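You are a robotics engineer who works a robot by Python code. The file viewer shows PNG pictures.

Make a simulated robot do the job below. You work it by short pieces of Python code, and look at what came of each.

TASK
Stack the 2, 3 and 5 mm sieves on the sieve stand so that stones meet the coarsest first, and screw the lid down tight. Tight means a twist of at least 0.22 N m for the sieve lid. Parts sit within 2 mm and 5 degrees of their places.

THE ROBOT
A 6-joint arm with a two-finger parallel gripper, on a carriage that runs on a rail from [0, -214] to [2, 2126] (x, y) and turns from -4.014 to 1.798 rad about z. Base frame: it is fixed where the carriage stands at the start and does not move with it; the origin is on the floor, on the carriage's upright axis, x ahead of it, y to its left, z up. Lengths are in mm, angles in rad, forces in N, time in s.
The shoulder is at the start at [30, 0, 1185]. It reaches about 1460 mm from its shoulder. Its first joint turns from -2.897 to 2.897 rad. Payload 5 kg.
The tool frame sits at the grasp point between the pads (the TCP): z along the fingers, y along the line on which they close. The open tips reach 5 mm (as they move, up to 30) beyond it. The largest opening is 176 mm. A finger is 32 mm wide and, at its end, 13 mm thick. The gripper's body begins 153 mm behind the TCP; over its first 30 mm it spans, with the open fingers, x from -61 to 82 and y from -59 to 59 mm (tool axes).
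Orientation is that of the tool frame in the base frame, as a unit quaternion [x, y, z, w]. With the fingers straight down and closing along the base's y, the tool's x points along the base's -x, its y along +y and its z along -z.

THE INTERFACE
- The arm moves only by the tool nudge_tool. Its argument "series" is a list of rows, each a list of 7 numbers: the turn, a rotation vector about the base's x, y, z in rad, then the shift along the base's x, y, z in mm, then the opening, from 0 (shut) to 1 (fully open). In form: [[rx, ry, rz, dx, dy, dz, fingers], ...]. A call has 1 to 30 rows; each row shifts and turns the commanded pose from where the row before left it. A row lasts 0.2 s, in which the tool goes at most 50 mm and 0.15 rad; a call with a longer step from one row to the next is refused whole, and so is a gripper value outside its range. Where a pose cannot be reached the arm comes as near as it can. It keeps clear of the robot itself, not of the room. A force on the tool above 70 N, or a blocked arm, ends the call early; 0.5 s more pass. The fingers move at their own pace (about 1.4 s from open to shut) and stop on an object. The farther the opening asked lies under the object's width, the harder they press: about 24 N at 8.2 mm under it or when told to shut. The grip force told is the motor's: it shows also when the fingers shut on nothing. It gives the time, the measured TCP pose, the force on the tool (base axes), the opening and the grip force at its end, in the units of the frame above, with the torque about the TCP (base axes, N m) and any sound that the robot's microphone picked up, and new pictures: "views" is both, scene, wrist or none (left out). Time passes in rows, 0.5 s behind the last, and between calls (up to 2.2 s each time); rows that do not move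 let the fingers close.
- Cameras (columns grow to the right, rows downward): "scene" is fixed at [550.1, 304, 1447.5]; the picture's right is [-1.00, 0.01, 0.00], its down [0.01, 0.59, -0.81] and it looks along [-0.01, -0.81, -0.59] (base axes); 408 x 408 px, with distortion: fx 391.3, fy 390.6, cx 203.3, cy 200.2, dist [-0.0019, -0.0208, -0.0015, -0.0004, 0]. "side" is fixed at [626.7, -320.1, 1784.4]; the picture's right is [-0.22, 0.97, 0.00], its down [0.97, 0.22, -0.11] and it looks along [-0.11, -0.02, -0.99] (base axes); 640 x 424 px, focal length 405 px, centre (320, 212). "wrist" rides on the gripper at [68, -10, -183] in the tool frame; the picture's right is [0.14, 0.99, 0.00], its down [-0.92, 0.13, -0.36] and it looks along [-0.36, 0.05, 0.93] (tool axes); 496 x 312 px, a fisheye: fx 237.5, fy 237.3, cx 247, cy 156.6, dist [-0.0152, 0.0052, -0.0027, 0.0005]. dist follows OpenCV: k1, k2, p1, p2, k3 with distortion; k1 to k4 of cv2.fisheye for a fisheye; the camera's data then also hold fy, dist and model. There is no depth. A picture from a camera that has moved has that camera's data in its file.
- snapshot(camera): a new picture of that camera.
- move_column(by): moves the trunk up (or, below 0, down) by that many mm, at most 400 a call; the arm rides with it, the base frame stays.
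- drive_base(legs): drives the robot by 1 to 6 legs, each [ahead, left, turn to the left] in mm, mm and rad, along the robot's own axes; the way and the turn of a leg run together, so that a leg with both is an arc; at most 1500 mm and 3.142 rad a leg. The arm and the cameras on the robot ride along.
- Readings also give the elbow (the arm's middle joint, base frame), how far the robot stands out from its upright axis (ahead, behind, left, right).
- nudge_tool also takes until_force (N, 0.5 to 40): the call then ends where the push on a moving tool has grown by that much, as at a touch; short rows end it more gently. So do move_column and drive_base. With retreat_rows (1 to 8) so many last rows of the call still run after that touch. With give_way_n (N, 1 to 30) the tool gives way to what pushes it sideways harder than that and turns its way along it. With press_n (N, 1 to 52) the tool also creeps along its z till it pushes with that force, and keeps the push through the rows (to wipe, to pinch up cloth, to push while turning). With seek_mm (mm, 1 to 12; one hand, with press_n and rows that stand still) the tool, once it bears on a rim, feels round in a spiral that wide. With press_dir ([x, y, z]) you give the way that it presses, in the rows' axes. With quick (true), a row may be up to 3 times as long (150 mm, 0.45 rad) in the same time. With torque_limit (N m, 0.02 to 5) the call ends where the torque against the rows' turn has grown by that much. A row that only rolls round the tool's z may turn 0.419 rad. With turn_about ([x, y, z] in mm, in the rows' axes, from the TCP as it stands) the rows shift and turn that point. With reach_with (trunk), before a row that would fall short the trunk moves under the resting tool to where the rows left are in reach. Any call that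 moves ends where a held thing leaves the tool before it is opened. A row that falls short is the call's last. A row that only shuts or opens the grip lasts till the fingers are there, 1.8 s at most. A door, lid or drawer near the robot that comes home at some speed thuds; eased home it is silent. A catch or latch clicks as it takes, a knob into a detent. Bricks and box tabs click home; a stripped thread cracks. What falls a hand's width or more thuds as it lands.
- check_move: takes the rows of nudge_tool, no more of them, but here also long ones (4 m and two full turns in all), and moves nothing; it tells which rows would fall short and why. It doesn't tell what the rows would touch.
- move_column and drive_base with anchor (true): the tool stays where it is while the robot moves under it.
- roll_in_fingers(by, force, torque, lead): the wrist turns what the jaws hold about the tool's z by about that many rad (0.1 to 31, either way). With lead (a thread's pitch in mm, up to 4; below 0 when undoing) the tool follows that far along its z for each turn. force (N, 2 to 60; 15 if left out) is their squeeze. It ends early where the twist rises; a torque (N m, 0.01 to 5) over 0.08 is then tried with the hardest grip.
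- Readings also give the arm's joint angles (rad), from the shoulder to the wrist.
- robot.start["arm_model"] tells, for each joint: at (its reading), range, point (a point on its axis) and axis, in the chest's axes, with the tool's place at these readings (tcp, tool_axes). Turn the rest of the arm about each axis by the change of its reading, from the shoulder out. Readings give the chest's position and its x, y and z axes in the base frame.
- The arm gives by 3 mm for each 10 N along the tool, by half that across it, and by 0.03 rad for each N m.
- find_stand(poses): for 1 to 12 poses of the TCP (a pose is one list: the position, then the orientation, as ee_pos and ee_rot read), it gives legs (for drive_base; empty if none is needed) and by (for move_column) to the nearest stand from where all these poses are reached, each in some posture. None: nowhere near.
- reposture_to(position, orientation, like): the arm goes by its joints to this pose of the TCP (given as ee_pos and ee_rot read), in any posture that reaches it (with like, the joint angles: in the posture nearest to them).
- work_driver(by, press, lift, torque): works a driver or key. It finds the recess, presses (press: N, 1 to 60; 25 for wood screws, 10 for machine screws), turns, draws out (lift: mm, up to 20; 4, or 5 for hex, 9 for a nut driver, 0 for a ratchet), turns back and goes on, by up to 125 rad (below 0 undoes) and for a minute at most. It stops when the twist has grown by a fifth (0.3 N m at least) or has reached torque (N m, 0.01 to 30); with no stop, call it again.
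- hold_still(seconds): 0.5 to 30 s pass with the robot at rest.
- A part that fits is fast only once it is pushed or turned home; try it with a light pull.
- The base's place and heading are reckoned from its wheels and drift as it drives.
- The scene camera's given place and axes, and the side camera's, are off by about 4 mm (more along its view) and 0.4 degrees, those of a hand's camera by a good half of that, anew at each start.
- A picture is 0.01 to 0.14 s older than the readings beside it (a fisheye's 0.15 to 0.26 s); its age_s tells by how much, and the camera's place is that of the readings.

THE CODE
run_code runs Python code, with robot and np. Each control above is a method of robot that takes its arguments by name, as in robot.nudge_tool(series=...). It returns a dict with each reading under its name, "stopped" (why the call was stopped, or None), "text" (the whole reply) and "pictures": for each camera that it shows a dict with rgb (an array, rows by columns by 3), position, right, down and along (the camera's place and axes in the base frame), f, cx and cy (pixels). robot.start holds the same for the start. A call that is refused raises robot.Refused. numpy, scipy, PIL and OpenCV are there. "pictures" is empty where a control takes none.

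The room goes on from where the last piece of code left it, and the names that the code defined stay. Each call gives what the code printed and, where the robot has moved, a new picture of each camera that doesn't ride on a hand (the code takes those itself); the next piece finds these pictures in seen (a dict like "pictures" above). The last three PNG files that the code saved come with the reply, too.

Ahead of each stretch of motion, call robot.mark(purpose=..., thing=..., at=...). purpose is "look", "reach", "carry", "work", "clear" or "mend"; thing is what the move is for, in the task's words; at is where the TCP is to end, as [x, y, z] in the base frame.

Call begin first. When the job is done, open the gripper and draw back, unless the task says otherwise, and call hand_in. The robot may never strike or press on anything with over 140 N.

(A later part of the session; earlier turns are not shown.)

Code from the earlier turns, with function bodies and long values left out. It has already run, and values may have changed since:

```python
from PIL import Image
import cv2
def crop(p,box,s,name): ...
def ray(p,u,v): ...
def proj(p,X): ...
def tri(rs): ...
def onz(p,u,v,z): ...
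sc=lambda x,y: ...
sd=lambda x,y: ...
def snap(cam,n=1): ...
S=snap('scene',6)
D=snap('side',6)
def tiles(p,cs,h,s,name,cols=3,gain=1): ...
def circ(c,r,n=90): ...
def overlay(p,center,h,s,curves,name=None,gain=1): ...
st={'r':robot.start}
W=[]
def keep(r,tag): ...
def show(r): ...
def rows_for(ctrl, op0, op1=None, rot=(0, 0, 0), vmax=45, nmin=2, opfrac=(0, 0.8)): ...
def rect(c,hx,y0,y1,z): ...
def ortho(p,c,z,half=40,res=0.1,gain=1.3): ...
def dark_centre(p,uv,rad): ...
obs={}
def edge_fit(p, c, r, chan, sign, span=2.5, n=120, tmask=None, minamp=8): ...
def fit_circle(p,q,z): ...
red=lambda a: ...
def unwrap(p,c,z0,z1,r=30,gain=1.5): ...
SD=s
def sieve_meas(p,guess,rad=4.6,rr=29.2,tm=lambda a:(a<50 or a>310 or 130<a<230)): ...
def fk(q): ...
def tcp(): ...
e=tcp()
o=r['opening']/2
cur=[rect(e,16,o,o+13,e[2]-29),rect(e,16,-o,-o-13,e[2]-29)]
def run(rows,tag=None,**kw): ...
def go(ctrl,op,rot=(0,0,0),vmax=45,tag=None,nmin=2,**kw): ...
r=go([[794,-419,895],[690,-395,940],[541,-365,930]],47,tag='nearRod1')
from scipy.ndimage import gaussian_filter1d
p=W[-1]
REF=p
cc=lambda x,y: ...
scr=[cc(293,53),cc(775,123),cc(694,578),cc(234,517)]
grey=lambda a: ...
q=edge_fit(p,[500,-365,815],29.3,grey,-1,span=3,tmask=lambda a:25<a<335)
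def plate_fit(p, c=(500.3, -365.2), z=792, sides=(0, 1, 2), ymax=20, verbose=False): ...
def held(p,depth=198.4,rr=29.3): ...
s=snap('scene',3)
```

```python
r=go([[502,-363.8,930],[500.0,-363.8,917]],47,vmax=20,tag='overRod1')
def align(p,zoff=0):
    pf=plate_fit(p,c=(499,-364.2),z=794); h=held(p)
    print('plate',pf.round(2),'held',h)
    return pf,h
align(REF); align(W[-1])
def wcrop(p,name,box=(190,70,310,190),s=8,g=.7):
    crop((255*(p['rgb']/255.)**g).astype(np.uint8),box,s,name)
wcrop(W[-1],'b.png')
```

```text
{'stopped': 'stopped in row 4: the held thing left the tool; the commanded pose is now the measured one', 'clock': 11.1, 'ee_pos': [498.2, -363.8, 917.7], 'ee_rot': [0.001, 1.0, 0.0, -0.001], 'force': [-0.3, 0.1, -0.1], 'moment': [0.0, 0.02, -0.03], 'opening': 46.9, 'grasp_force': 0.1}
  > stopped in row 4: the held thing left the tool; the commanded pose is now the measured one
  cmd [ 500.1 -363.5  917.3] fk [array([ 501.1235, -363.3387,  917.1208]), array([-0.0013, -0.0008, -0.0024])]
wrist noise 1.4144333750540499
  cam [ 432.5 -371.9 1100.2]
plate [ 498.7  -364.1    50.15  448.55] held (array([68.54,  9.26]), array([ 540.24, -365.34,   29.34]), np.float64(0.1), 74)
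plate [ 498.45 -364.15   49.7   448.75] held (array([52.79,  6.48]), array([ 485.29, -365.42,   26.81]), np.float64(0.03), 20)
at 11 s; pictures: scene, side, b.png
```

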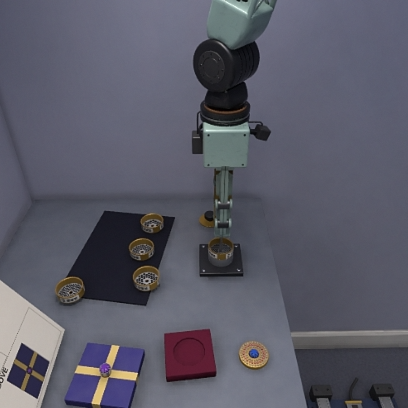

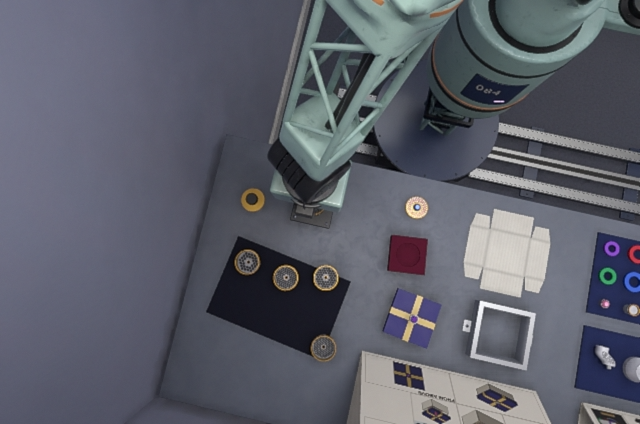

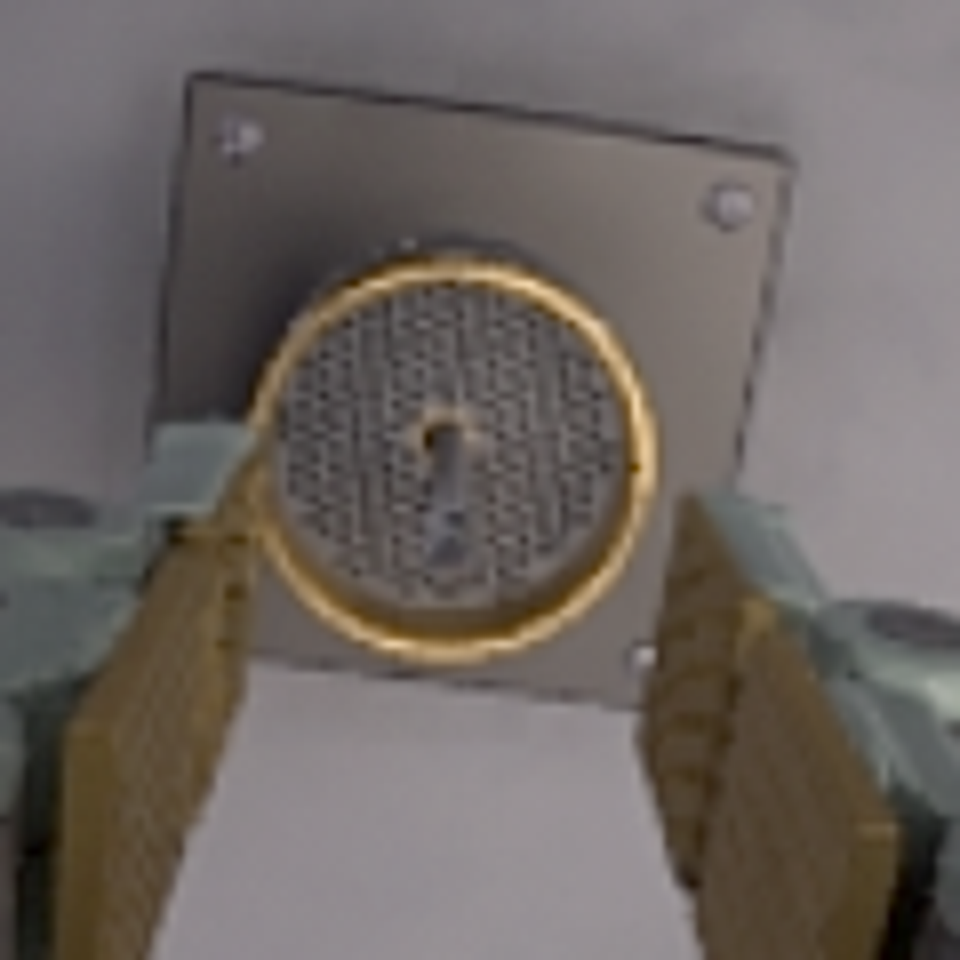

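```python
p=W[-1]; print(st['r']['text'])
cc2=lambda x,y:(190+(x+.5)/8-.5,70+(y+.5)/8-.5)
for z in(865,870,875,880,885): print(z,onz(p,*cc2(446,546),z).round(1),onz(REF,*cc(513,384),z).round(1))
q=edge_fit(p,[499,-364.2,834],29.3,lambda a:a[...,0]-a[...,2],-1,span=3,tmask=lambda a:not 265<a<320,minamp=3)
for z in(828,831,834,837,840): print(z,fit_circle(p,q,z))
s=snap('scene',4); S1=s
a=np.array(Image.fromarray(s['rgb']).crop((190,215,250,285)).resize((720,840),Image.BICUBIC)); b=np.array(Image.fromarray(S['rgb']).crop((190,215,250,285)).resize((720,840),Image.BICUBIC))
Image.fromarray((255*(np.hstack([b,a])/255.)**.7).astype(np.uint8)).save('a.png')
wcrop(p,'b.png',box=(215,95,277,157),s=16,g=.8)
```

```text
clock: 11.1
ee_pos: [498.2, -363.8, 917.7]
ee_rot: [0.001, 1.0, 0.0, -0.001]
force: [-0.3, 0.1, -0.1]
moment: [0.0, 0.02, -0.03]
opening: 46.9
grasp_force: 0.1
joint angles: [0.658, 0.62, 0.0, 2.225, -0.002, 0.295, -0.654]
elbow: [358.6, -250.6, 1686.4]
joints allow a turn about the tool's z of: [3.665, -2.269]
trunk travel left (down, up): [-152.0, 198.0]
robot x, y, heading: [-0.4, -1.0, 0.0]
stands out: [570.0, 247.0, 2356.0, 444.0]
chest position: [0.6, 0.7, 1184.3]
chest axes: [[1.0, 0.0, -0.0001], [0.0, 1.0, 0.0001], [0.0001, -0.0001, 1.0]]
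stopped in row 4: the held thing left the tool; the commanded pose is now the measured one
865 [ 502. -364.  865.] [ 501.  -363.7  865. ]
870 [ 500.5 -364.2  870. ] [ 500.4 -363.9  870. ]
875 [ 499.  -364.4  875. ] [ 499.8 -364.1  875. ]
880 [ 497.6 -364.5  880. ] [ 499.2 -364.3  880. ]
885 [ 496.1 -364.7  885. ] [ 498.6 -364.5  885. ]
828 (array([ 500.48859371, -364.01934548,   30.6456324 ]), np.float64(0.13546018595067366), 102)
831 (array([ 499.73938162, -364.10619043,   30.30774643]), np.float64(0.13388323642528377), 102)
834 (array([ 498.99016625, -364.19303303,   29.9698629 ]), np.float64(0.132307018228202), 102)
837 (array([ 498.24094713, -364.27987176,   29.63198116]), np.float64(0.13073085105764015), 102)
840 (array([ 497.49172588, -364.36671203,   29.29410358]), np.float64(0.12915718584940272), 102)
scene noise 1.1600431126406348
at 11 s; pictures: a.png, b.png
```

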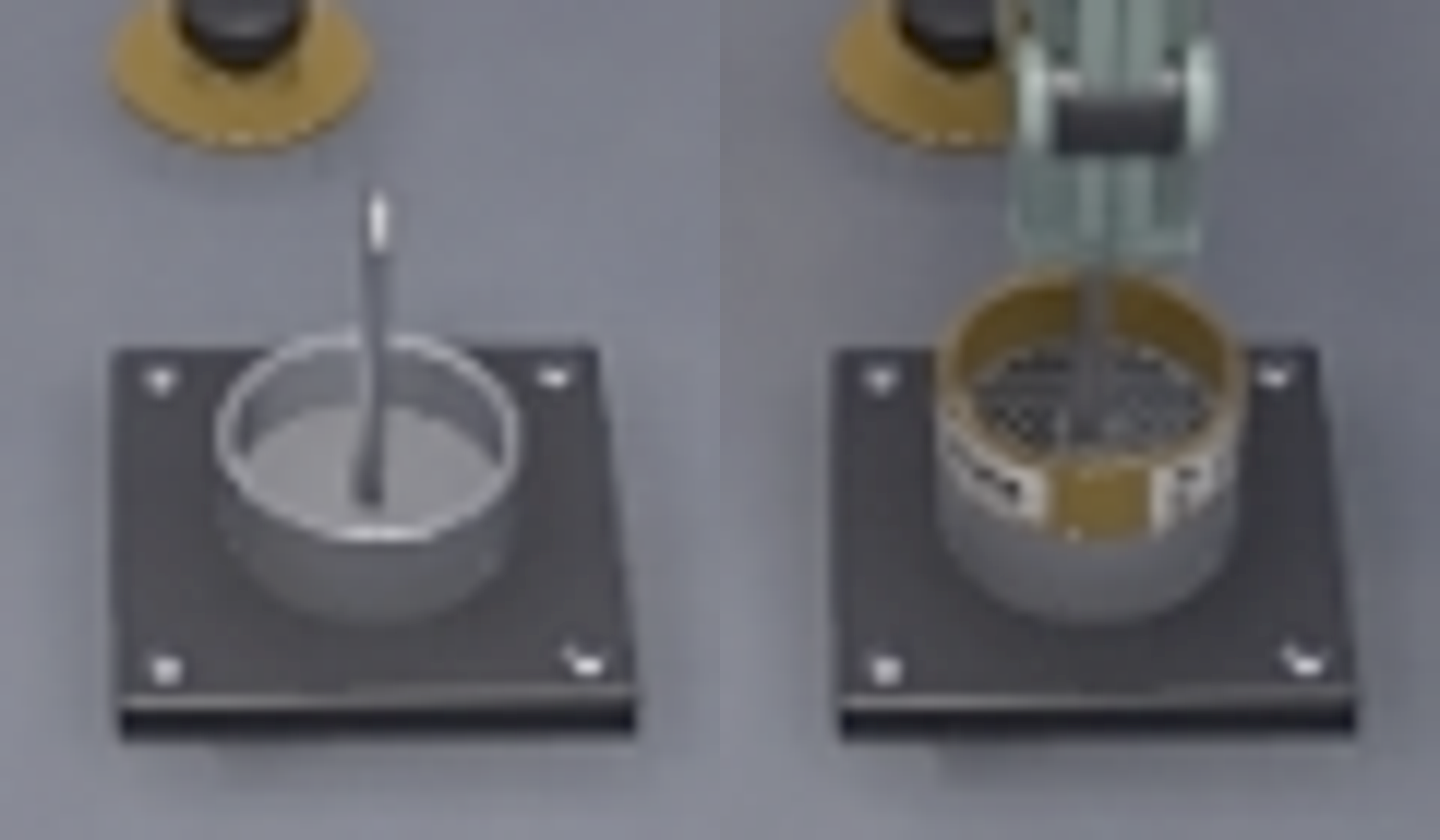

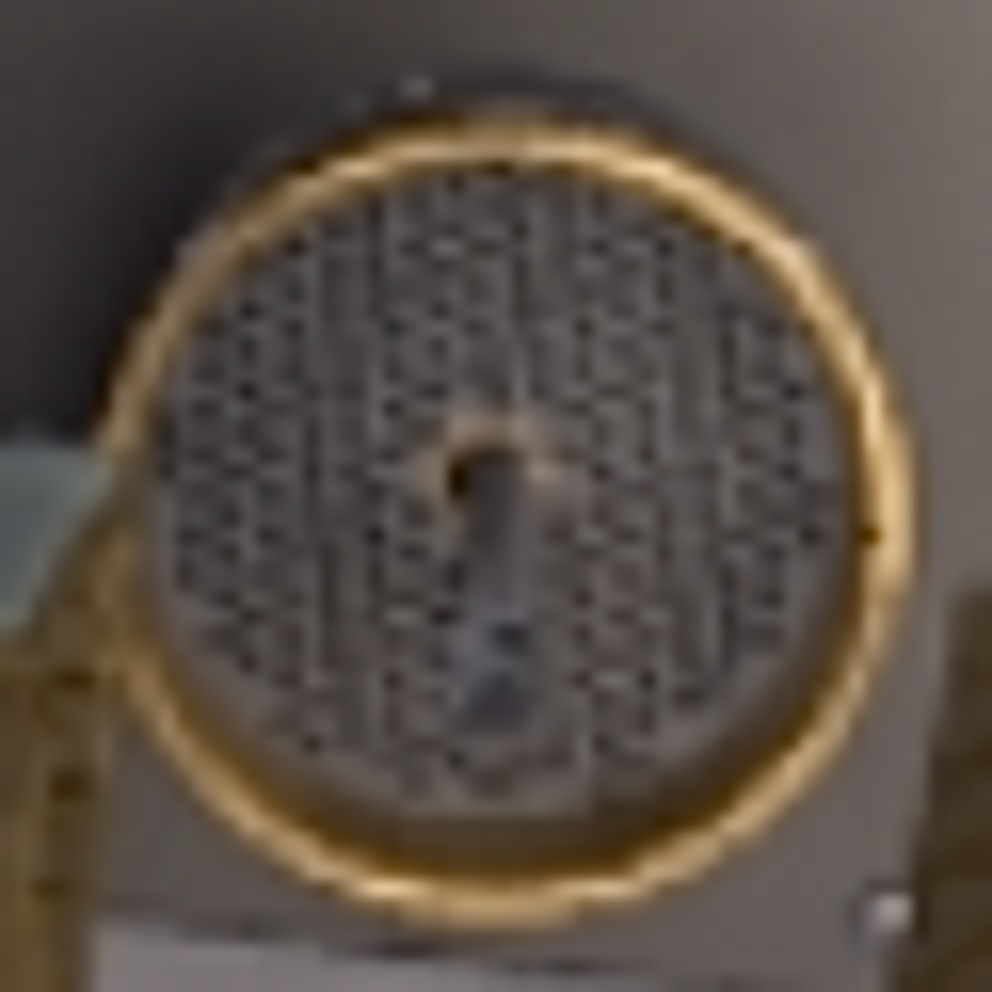

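```python
def rodview(p,c,z0=790,z1=905,hw=14,sc=8,stretch=True):
    d=np.array(c)-p['position'][:2]; t=np.array([-d[1],d[0],0])/np.linalg.norm(d)
    a=np.linspace(-hw,hw,2*hw*sc); z=np.linspace(z1,z0,(z1-z0)*sc); A,Z=np.meshgrid(a,z)
    X=np.stack([c[0]+A*t[0],c[1]+A*t[1],Z],-1).reshape(-1,3)
    q=proj(p,X).reshape(*A.shape,2).astype(np.float32)
    im=cv2.remap(np.asarray(p.get('f32',p['rgb']),np.float32),q[...,0],q[...,1],cv2.INTER_CUBIC)
    m=np.median(im[:30*sc]); im=np.clip((im-m)*(5 if stretch else 1.5)+128,0,255).astype(np.uint8).copy()
    for zz in range(z0+10,z1,10):
        y=int((z1-zz)*sc); cv2.line(im,(0,y),(25,y),(255,0,0),1); cv2.putText(im,str(zz),(27,y+4),0,.45,(255,255,0),1)
    return im
ims=[rodview(S,[504.4,-363.8]),rodview(W[0],onz(W[0],268.6,203.3,797)[:2],stretch=False),rodview(W[1],[500.4,-365.2],stretch=False),rodview(REF,[498.5,-364.3],stretch=False),rodview(W[-1],[498.4,-364.2])]
Image.fromarray(np.hstack(ims)).save('a.png')
wcrop(W[0],'b.png',box=(185,172,305,236),s=12,g=1)
```

```text
at 11 s; pictures: a.png, b.png
```

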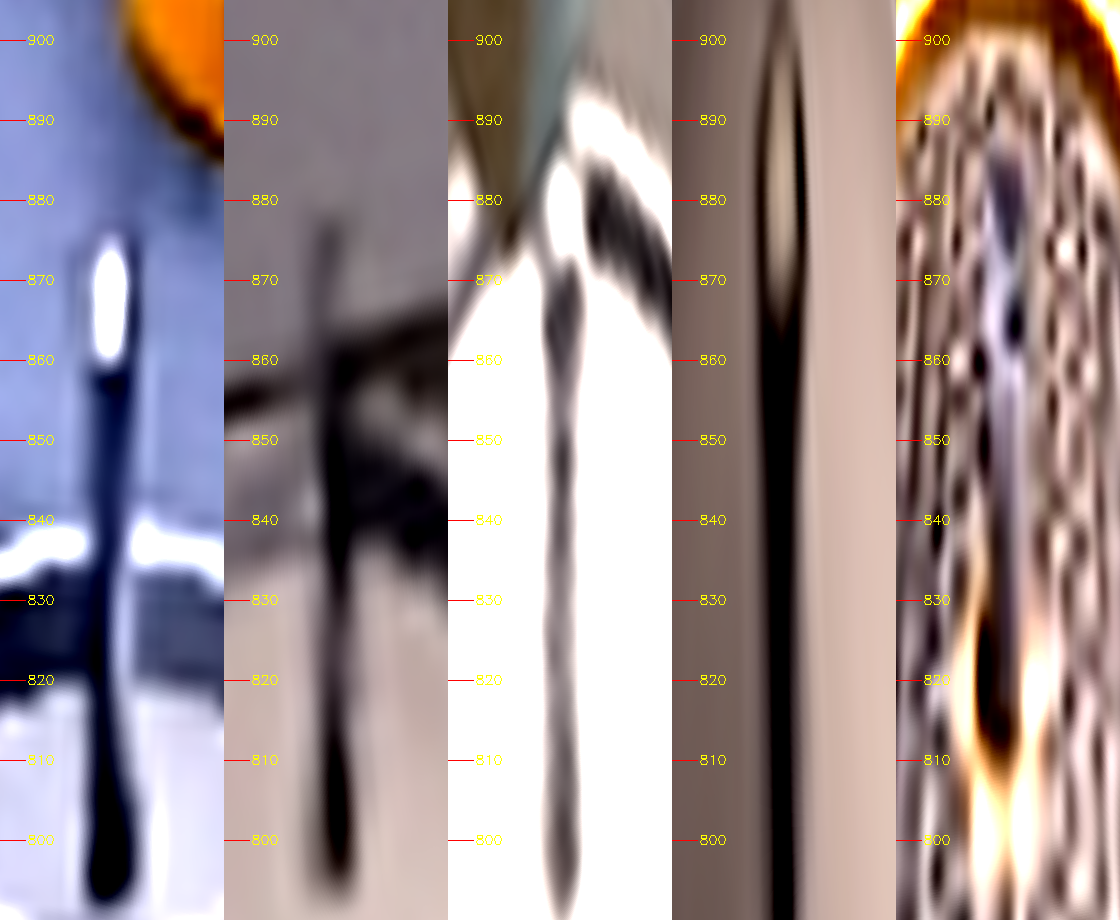

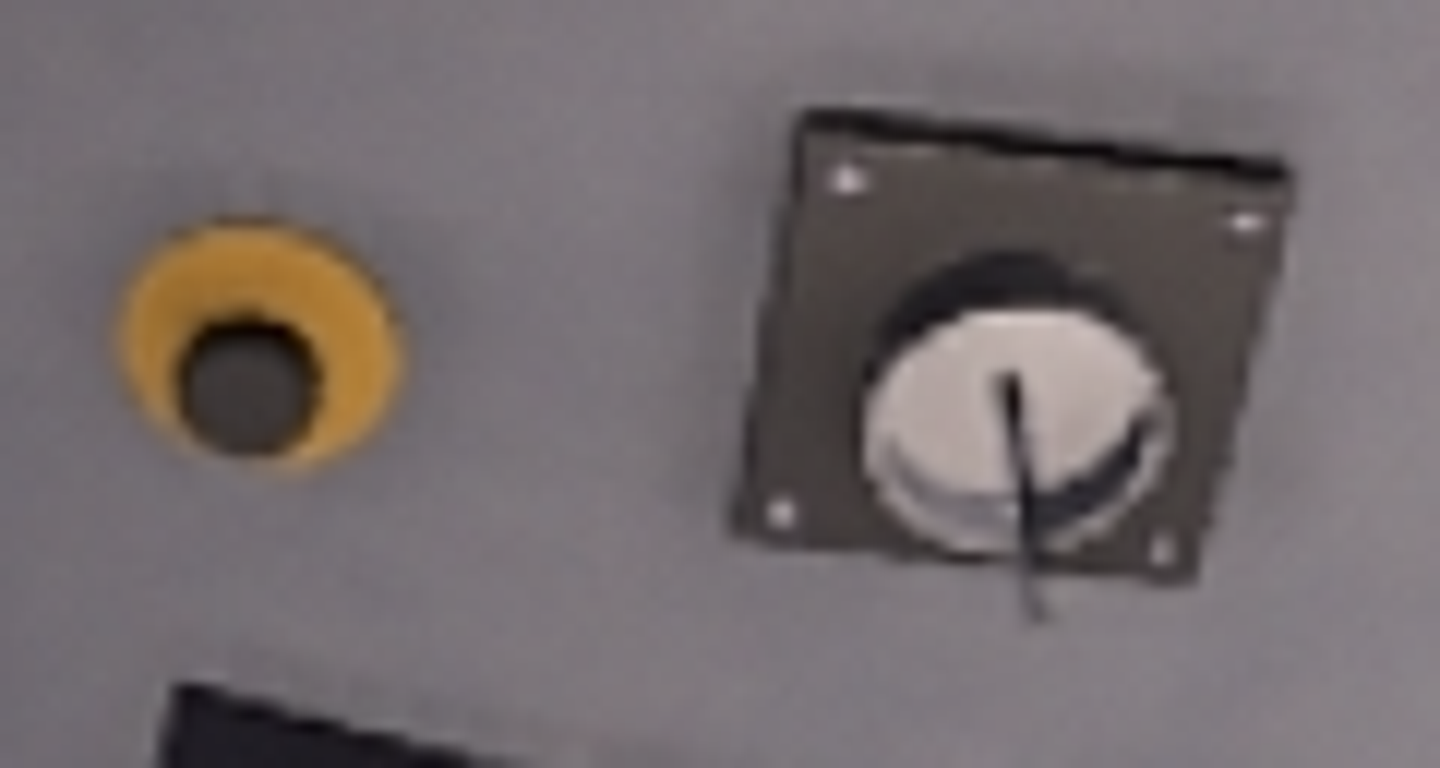

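```python
def unw(p,c,z0,z1,r=29,sc=10,aw=1.0,g=.7):
    a0=np.arctan2(p['position'][1]-c[1],p['position'][0]-c[0])
    a=a0+np.linspace(-aw,aw,360); z=np.linspace(z1,z0,int((z1-z0)*sc))
    A,Z=np.meshgrid(a,z); X=np.stack([c[0]+r*np.cos(A),c[1]+r*np.sin(A),Z],-1).reshape(-1,3)
    q=proj(p,X).reshape(*A.shape,2).astype(np.float32)
    im=cv2.remap(np.asarray(p.get('f32',p['rgb']),np.float32),q[...,0],q[...,1],cv2.INTER_CUBIC)
    im=(255*(np.clip(im,0,255)/255)**g).astype(np.uint8).copy()
    for zz in range(z0+5,z1,5):
        y=int((z1-zz)*sc); cv2.line(im,(0,y),(12,y),(255,0,0),1); cv2.line(im,(175,y),(185,y),(255,0,0),1); cv2.putText(im,str(zz),(14,y+4),0,.4,(255,255,0),1)
    return im
ims=[unw(S,[504.4,-363.8],770,850),unw(S1,[504.4,-363.8],770,850),unw(S,[833.4,-265],770,850),unw(S,[672.2,-296.4],770,850)]
Image.fromarray(np.hstack(ims)).save('a.png')
def ridge_z(p,c,zs,r=28.2,chan=lambda a:a.mean(-1)):
    g=chan(np.asarray(p.get('f32',p['rgb']),np.float32)).astype(np.float32); out=[]
    for name,t in(('near',np.linspace(50,130,40)),('far',np.linspace(230,310,40))):
        t=np.radians(t); I=[]
        for z in zs:
            q=proj(p,np.stack([c[0]+r*np.cos(t),c[1]+r*np.sin(t),0*t+z],1)).astype(np.float32)
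            I.append(cv2.remap(g,q[None,:,0],q[None,:,1],cv2.INTER_CUBIC).mean())
        out.append(round(zs[np.argmax(I)],1))
    return out
print('pan',ridge_z(S,[504.4,-363.8],np.arange(805,818,.1)))
print('sieve on pan',ridge_z(S1,[504.4,-363.8],np.arange(826,838,.1),chan=red))
for k,c in (('B',[693.5,-389.7]),('C',[672.2,-296.4]),('D',[799.6,-419.8]),('E',[833.4,-265])): print(k,ridge_z(S,c,np.arange(799,810,.1),chan=red))
```

```text
pan [np.float64(813.4), np.float64(812.0)]
sieve on pan [np.float64(826.0), np.float64(830.8)]
B [np.float64(805.8), np.float64(803.4)]
C [np.float64(803.5), np.float64(802.7)]
D [np.float64(805.3), np.float64(802.5)]
E [np.float64(803.6), np.float64(802.2)]
at 11 s; pictures: a.png
```

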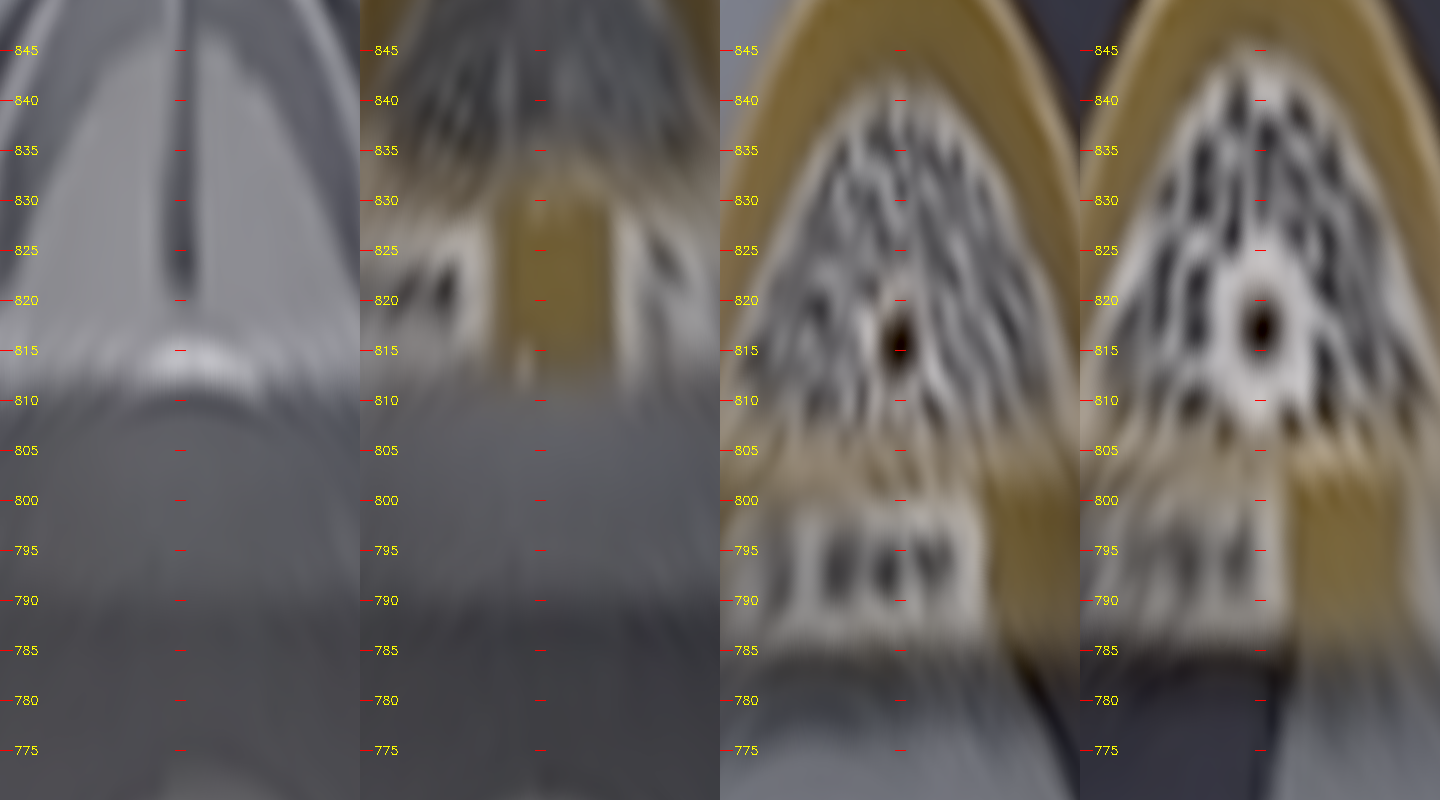

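```python
print(onz(W[2],*obs['E']['aboveD'],789),onz(W[2],*obs['C']['aboveD'],789))
robot.mark(purpose='reach',thing='3 mm sieve',at=[828,-266.2,819])
r=go([[620,-327,935],[828,-266.2,900],[828,-266.2,826]],78,tag='atE')
p=W[-1]
m=sieve_meas(p,[828,-266.3,789]); print(m, 'rel',m[2][:2]-p['position'][:2])
e=tcp(); o=r['opening']/2
cur=[rect(e,16,o,o+13,e[2]-28),rect(e,16,-o,-o-13,e[2]-28),circ(m[1]+[0,0,18],29.2)]
s=snap('scene',3); SE=s
Image.fromarray(np.hstack([overlay(s,proj(s,e-[0,0,20])[0],35,10,cur,gain=1.6),overlay(p,proj(p,e-[0,0,20])[0],70,5,cur,gain=1.4)])).save('a.png')
```

```text
[ 827.73705187 -266.97096465  789.        ] [ 666.90280689 -298.134089    789.        ]
{'stopped': None, 'clock': 13.7, 'ee_pos': [828.9, -267.3, 826.8], 'ee_rot': [0.001, 1.0, 0.0, -0.003], 'force': [-0.5, 0.3, -0.2], 'moment': [0.0, -0.02, 0.03], 'opening': 77.6, 'grasp_force': 0.1}
  cmd [ 828.  -266.2  826. ] fk [array([ 828.2065, -265.1851,  825.9156]), array([ 0.0009,  0.0077, -0.0028])]
wrist noise 1.853238281772499
  cam [ 761.6 -275.8 1009.9]
(array([246.75953487, 138.89888169]), array([ 826.74852363, -266.81942452,  789.        ]), array([ 826.45336499, -266.94924996,   28.62597621]), np.float64(0.12950322547544957), 66) rel [64.85336499  8.85075004]
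scene noise 1.1555894553274124
at 14 s; pictures: scene, side, a.png
```

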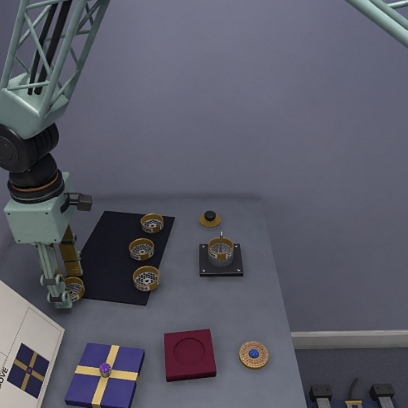

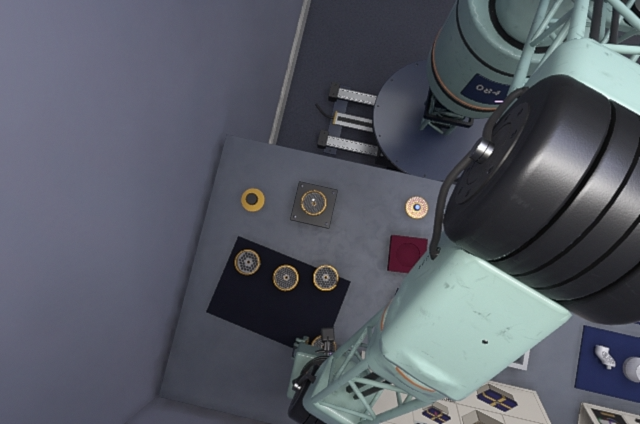

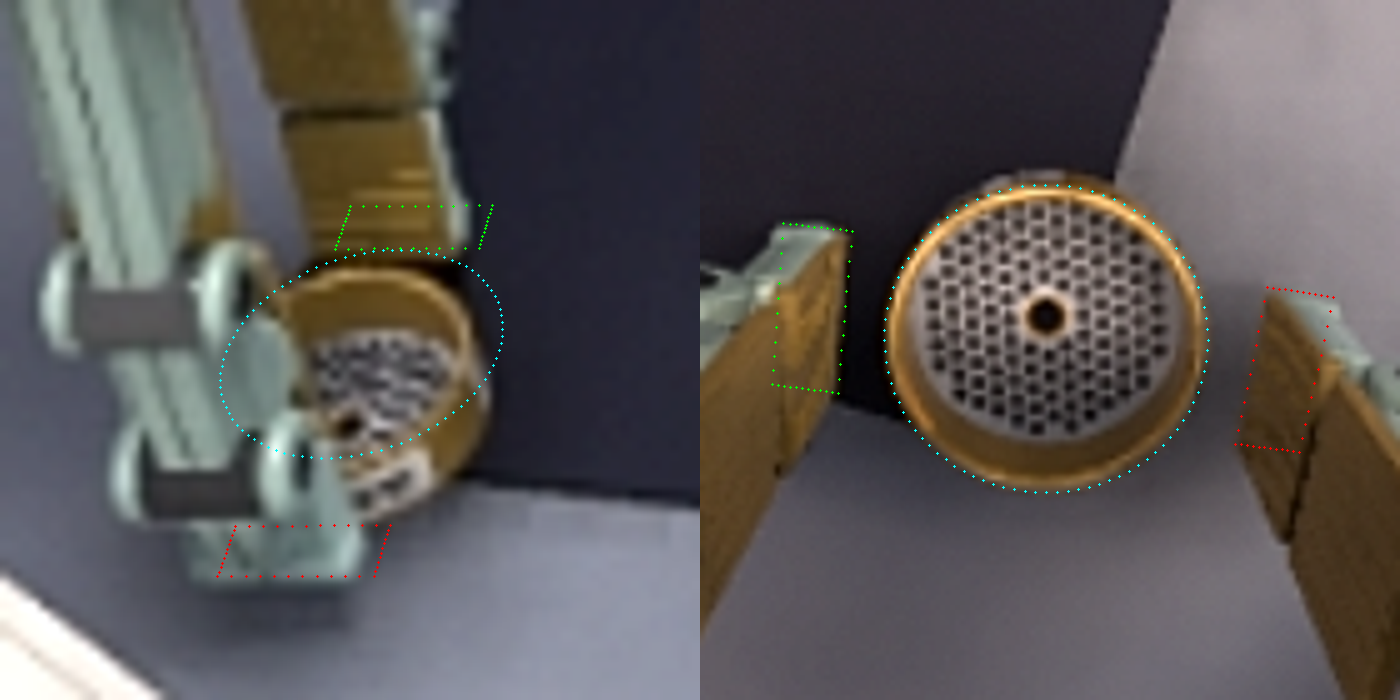

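```python
p=W[-1]; e=tcp()
X=e+[-16,-39.5,-28]
cs=np.round(proj(SE,X+[5,0,-3])[0]).astype(int); cw=np.round(proj(p,X)[0]).astype(int); print(cs,cw)
def zoom(p,c,h,s,g=.7):
    return np.array(Image.fromarray((255*(p['rgb']/255.)**g).astype(np.uint8)).crop((c[0]-h,c[1]-h,c[0]+h,c[1]+h)).resize((2*h*s,2*h*s),Image.BICUBIC))
Image.fromarray(np.hstack([zoom(SE,cs,20,18),zoom(p,cw,20,18)])).save('a.png')
hs=obs['E']['scene']; hw=dark_centre(p,[246.8,138.9],4.6)
print(tri([ray(SE,*hs),ray(p,*hw)]))
i=[w['tag'] for w in W]; 
Image.fromarray(np.hstack([zoom(W[i.index('gripD')],(247,147),48,8),zoom(REF,(247,147),48,8)])).save('b.png')
```

```text
[ 81 275] [207 122]
(array([ 831.31308381, -266.16368549,  783.32267301]), [np.float64(2.799822505325376), np.float64(2.7998225053257673)])
at 14 s; pictures: a.png, b.png
```

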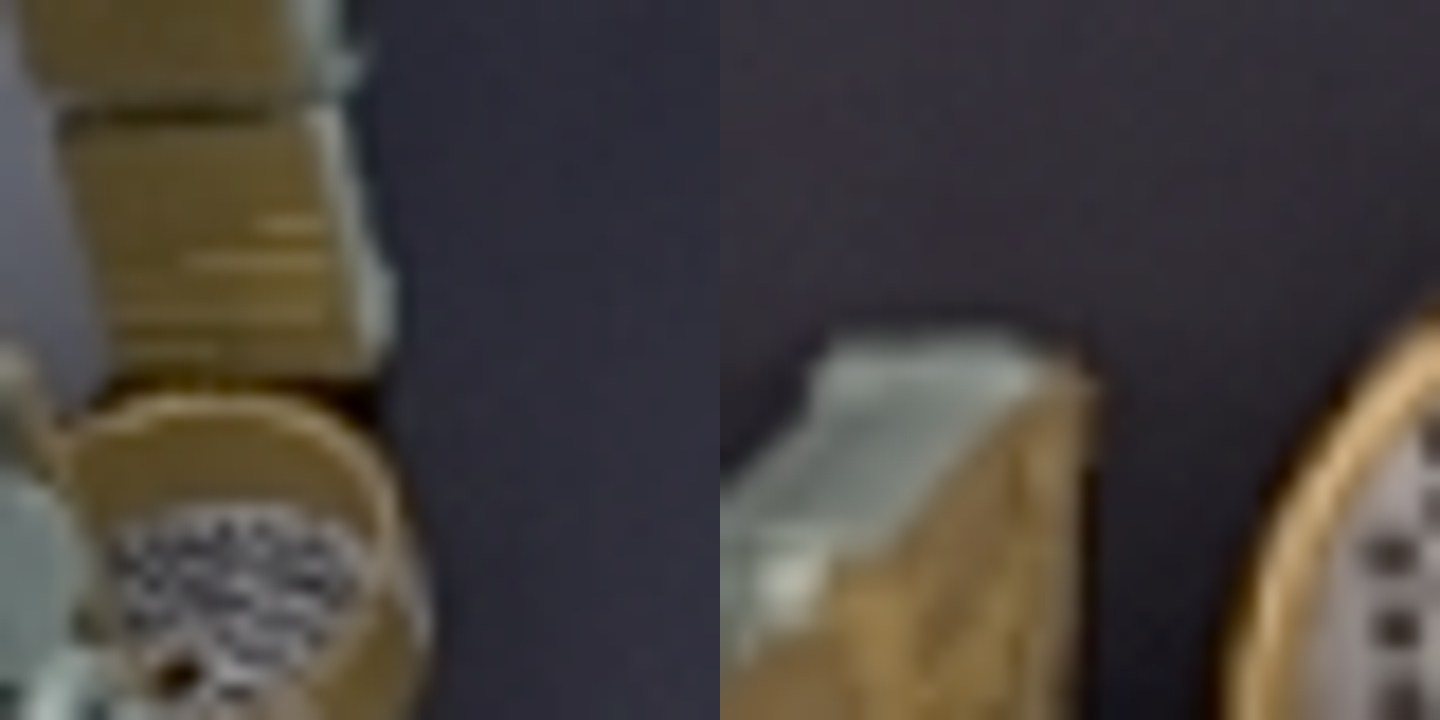

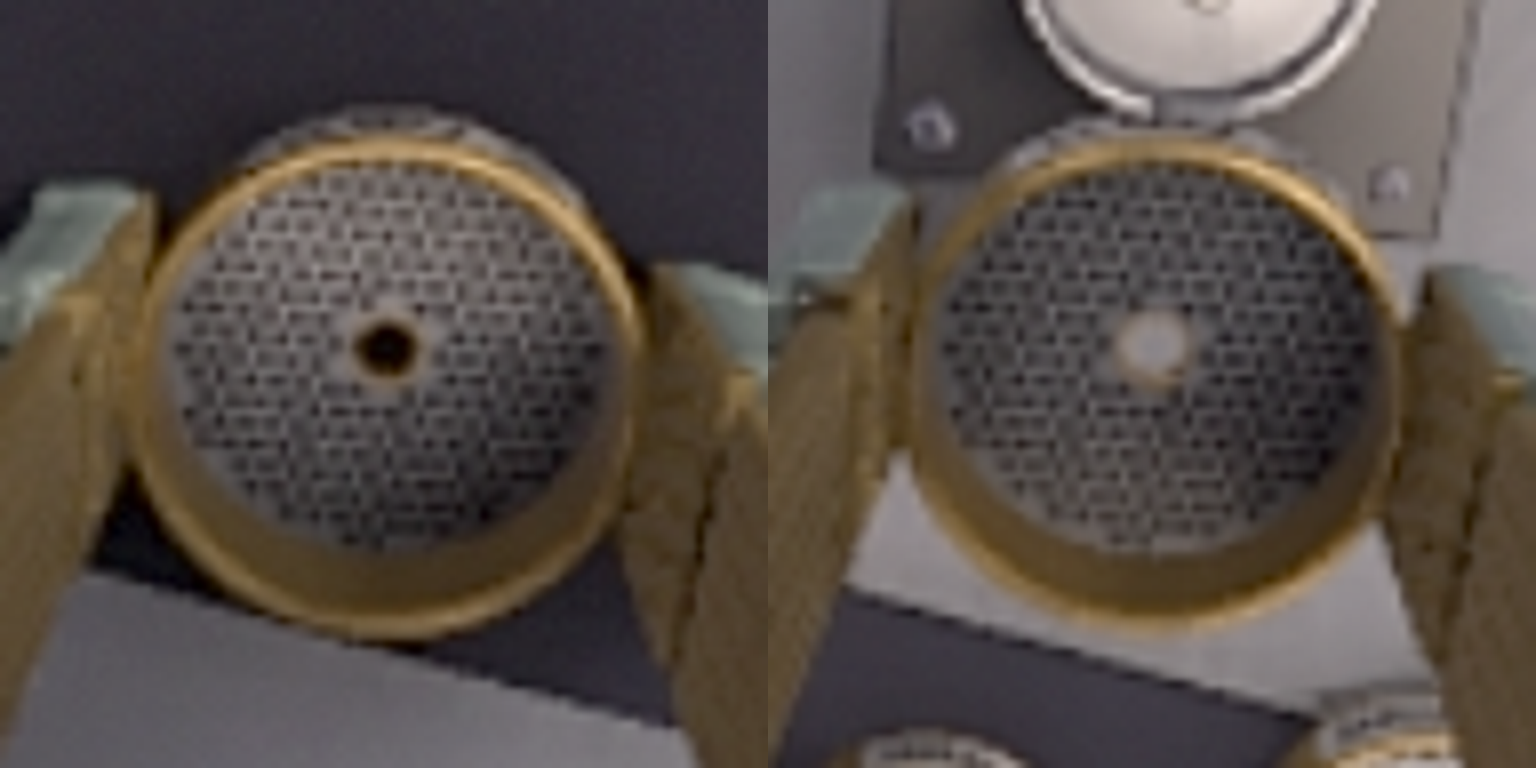

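```python
zz=lambda c,h,s,x,y:(c[0]-h+(x+.5)/s-.5,c[1]-h+(y+.5)/s-.5)
print(tri([ray(SE,*zz(cs,20,18,365,377)),ray(p,*zz(cw,20,18,378,362))]))
print(tri([ray(SE,*zz(cs,20,18,178,677)),ray(p,*hw)]))
def pitch(p,uv,z,lo,hi):
    c3=onz(p,*uv,z); u0,v0=np.round(uv).astype(int)
    px=[(u,v) for u in range(u0-28,u0+29) for v in range(max(0,v0-28),v0+29)]
    XY=np.array([onz(p,u,v,z)[:2] for u,v in px])-c3[:2]; I=np.array([p['rgb'][v,u].astype(float) for u,v in px])
    rr=np.linalg.norm(XY,axis=1); m=(rr>6.5)&(rr<20)
    XY=XY[m]; I=I[m].mean(1); I-=I.mean(); res=[]
    for pit in np.arange(lo,hi,.004):
        kk=4*np.pi/np.sqrt(3)/pit; a=np.radians(np.arange(0,180,.25))
        F=np.abs(np.exp(1j*kk*(XY@np.stack([np.cos(a),np.sin(a)]))).T@I)/len(I)
        res.append((np.cbrt(F.reshape(3,-1).prod(0)).max(),pit))
    return max(res)
print(pitch(p,hw,789,4,4.5)); g=W[i.index('gripD')]; print(pitch(g,(246.85,142.2),789,3,3.4),g['position'])
print(held(p,203),held(g,198.4))
```

```text
(array([ 816.2080383 , -305.23397737,  793.99145247]), [np.float64(2.83330852764852), np.float64(2.83330852764846)])
(array([ 831.35497079, -266.15764159,  783.23058148]), [np.float64(2.814107995366151), np.float64(2.814107995366127)])
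(np.float64(7.854364052343895), np.float64(4.163999999999982))
(np.float64(4.095945944441666), np.float64(3.228)) [ 726.9 -427.9 1006.8]
(array([64.69,  9.01]), array([ 826.29, -266.79,   28.92]), np.float64(0.12), 74) (array([68.4,  9.3]), array([ 795.3 , -418.6 ,   29.46]), np.float64(0.09), 74)
at 14 s; pictures: none, as the robot has not moved
```

```python
p2=snap('wrist',3); print(p2['position'],p2['along'],p['position'],p['along'])
hw2=dark_centre(p2,hw,4.6); print(hw,hw2,pitch(p2,hw2,789,4,4.5),held(p2,203))
a=W[i.index('atD')]; print(held(a,203),pitch(a,(248.86,141.77),789,3,3.4),a['position'])
for k,c in (('A',[678.1,-488.8]),('B',[693.5,-389.7]),('C',[672.2,-296.4]),('D',[799.6,-419.8]),('E',[833.4,-265])):
    q=edge_fit(D,c+[803],29.3,lambda a:a[...,0]-a[...,2],-1,span=4,minamp=2); print(k,fit_circle(D,q,803))
```

```text
wrist noise 1.7315891107758188
[ 761.6 -275.8 1009.9] [ 0.3525  0.0496 -0.9345] [ 761.6 -275.8 1009.9] [ 0.3525  0.0496 -0.9345]
[246.75953487 138.89888169] [246.75834623 138.8952666 ] (np.float64(7.519731013028753), np.float64(4.163999999999982)) (array([64.7 ,  9.02]), array([ 826.3 , -266.78,   28.93]), np.float64(0.12), 74)
(array([68.95, 11.18]), array([ 794.45, -420.22,   29.84]), np.float64(0.11), 74) (np.float64(4.468678150825806), np.float64(3.228)) [ 725.5 -431.4 1008.9]
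A (array([ 677.78589317, -488.72769755,   31.57140858]), np.float64(0.4264351910901869), 120)
B (array([ 693.48363257, -389.99266115,   31.88521835]), np.float64(0.34103875259394734), 120)
C (array([ 672.16959988, -296.60310251,   31.75721822]), np.float64(0.44281747451768183), 120)
D (array([ 799.10253255, -419.99484855,   31.60346777]), np.float64(0.38382160754290773), 120)
E (array([ 832.61050112, -265.68827943,   30.94077224]), np.float64(0.4116470444860809), 120)
at 14 s; pictures: none, as the robot has not moved
```

```python
def radial(p,depth,c,lo=20,hi=34,tm=None):
    z=p['position'][2]-depth; rs=np.arange(lo,hi,.1); out=[]
    for t in tm:
        t=np.radians(np.linspace(*t,40)); prof=[]
        for r_ in rs:
            q=proj(p,np.stack([c[0]+r_*np.cos(t),c[1]+r_*np.sin(t),0*t+z],1)).astype(np.float32)
            prof.append(cv2.remap(p['rgb'].astype(np.float32),q[None,:,0],q[None,:,1],cv2.INTER_CUBIC)[0].mean(0))
        out.append(np.array(prof))
    return rs,out
A=ortho(a,np.array([794.45,-420.22]),a['position'][2]-203,36,.1); B=ortho(p2,np.array([826.3,-266.78]),p2['position'][2]-203,36,.1)
for im in(A,B):
    for t in np.radians(np.arange(0,360,10)): cv2.circle(im,(int(360+292*np.cos(t)),int(360+292*np.sin(t))),1,(0,255,0),-1)
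Image.fromarray(np.hstack([A,B])).save('a.png')
e0=np.array([798.9,-420.5,854.2]); X=e0+[-16,-43.5,-27]
cs0=np.round(proj(SD,X+[5,0,-3])[0]).astype(int); cw0=np.round(proj(W[2],X)[0]).astype(int)
Image.fromarray(np.hstack([zoom(SD,cs0,20,18),zoom(W[2],cw0,20,18)])).save('b.png')
print(tri([ray(S,*obs['D']['scene']),ray(W[2],*obs['D']['aboveD'])]))
```

```text
(array([ 797.87189372, -421.36848613,  783.49148452]), [np.float64(2.5254335662042133), np.float64(2.5254335662041156)])
at 14 s; pictures: a.png, b.png
```

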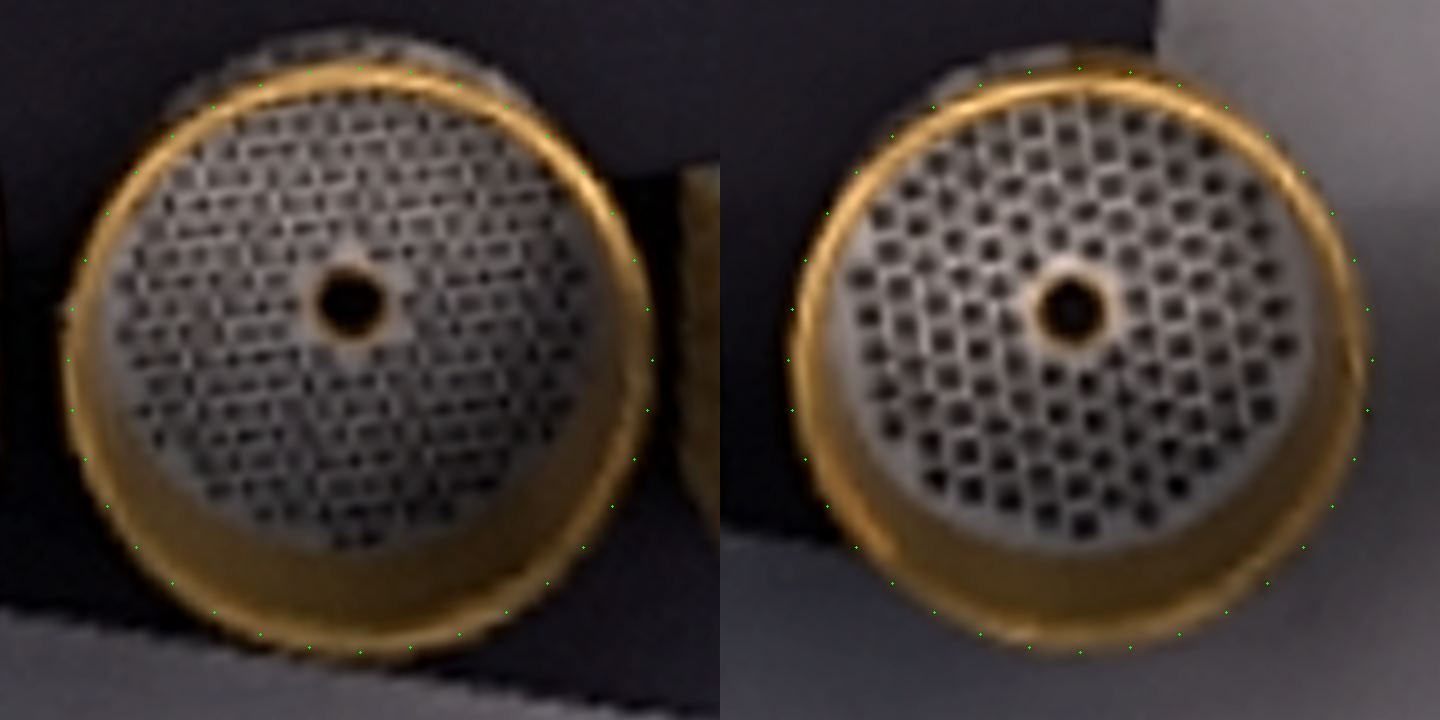

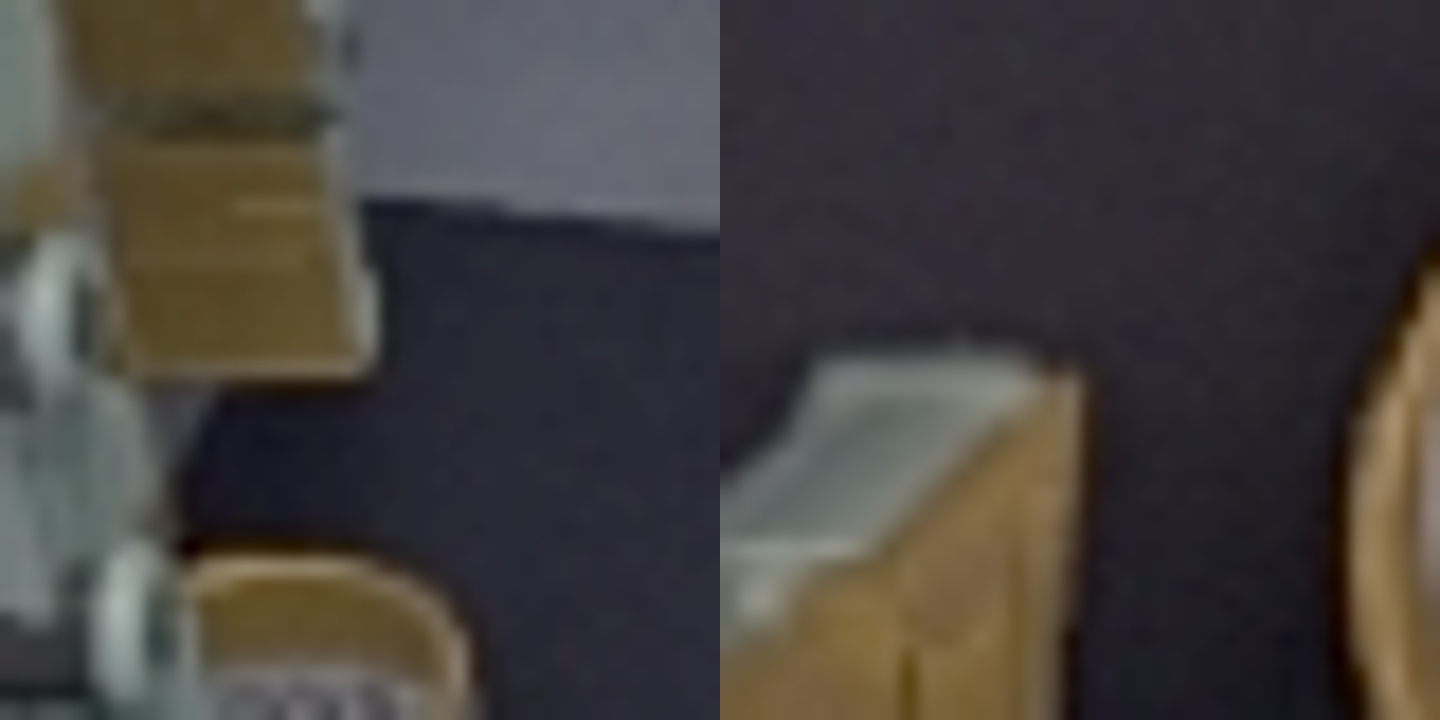

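```python
print(tri([ray(SD,*zz(cs0,20,18,362,382)),ray(W[2],*zz(cw0,20,18,366,368))]))
print(held(W[2],231),pitch(W[2],obs['D']['aboveD'],789,3,3.4),W[2]['position'])
print(st['r']['text'])
s2=snap('scene',2); print(np.abs(s2['f32']-SE['f32']).max(), np.abs(seen['scene']['rgb']-SE['f32']).max())
```

```text
(array([ 787.10917864, -464.34181825,  822.02282925]), [np.float64(2.8080604515073664), np.float64(2.808060451507184)])
(array([70.61, 20.07]), array([ 801.91, -409.93,   17.44]), np.float64(0.33), 10) (np.float64(4.608663440587117), np.float64(3.204)) [ 731.3 -430.  1037.7]
clock: 13.7
ee_pos: [828.9, -267.3, 826.8]
ee_rot: [0.001, 1.0, 0.0, -0.003]
force: [-0.5, 0.3, -0.2]
moment: [0.0, -0.02, 0.03]
opening: 77.6
grasp_force: 0.1
joint angles: [0.321, 0.941, 0.0, 1.63, -0.003, 0.578, -0.316]
elbow: [551.0, -174.0, 1530.1]
joints allow a turn about the tool's z of: [3.316, -2.618]
trunk travel left (down, up): [-152.0, 198.0]
robot x, y, heading: [-0.4, -1.0, 0.0]
stands out: [898.0, 247.0, 2356.0, 444.0]
chest position: [0.6, 0.8, 1184.3]
chest axes: [[1.0, 0.0, 0.0], [0.0, 1.0, 0.0], [0.0, 0.0, 1.0]]
scene noise 1.1604067408770582
3.5 4.666666666666671
at 14 s; pictures: none, as the robot has not moved
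```

```python
r=run([[0,0,0,-1.8,-.2,-4.5,78/176],[0,0,0,-.6,0,-2.5,78/176],[0,0,0,0,0,0,44/176]],'gripE')
p=W[-1]; hw=dark_centre(p,[246.8,142],4.6); pt=pitch(p,hw,789,4,4.5); print(hw,pt,(p['position'][2]-789)*4.2/pt[1],held(p))
s=snap('scene'); e=tcp()
Image.fromarray(np.hstack([overlay(s,proj(s,e-[0,0,20])[0],35,10,[],gain=1.6),overlay(p,proj(p,e-[0,0,20])[0],70,5,[],gain=1.4)])).save('a.png')
```

```text
{'stopped': None, 'clock': 15.1, 'ee_pos': [826.7, -265.8, 819.6], 'ee_rot': [0.002, 1.0, 0.0, 0.001], 'force': [0.5, -0.7, 0.1], 'moment': [-0.03, -0.03, 0.02], 'opening': 57.6, 'grasp_force': 23.7}
  cmd [ 825.6 -266.4  819. ] fk [array([ 826.6193, -266.2228,  819.0946]), array([-0.0007,  0.0009, -0.0006])]
wrist noise 1.2642975314403104
  cam [ 759.1 -274.9 1002.5]
[246.79841405 144.74916611] (np.float64(6.963696745874186), np.float64(4.2319999999999744)) 211.88563327032264 (array([71.02,  9.59]), array([ 830.12, -265.31,   29.89]), np.float64(0.09), 74)
at 15 s; pictures: scene, side, a.png
```

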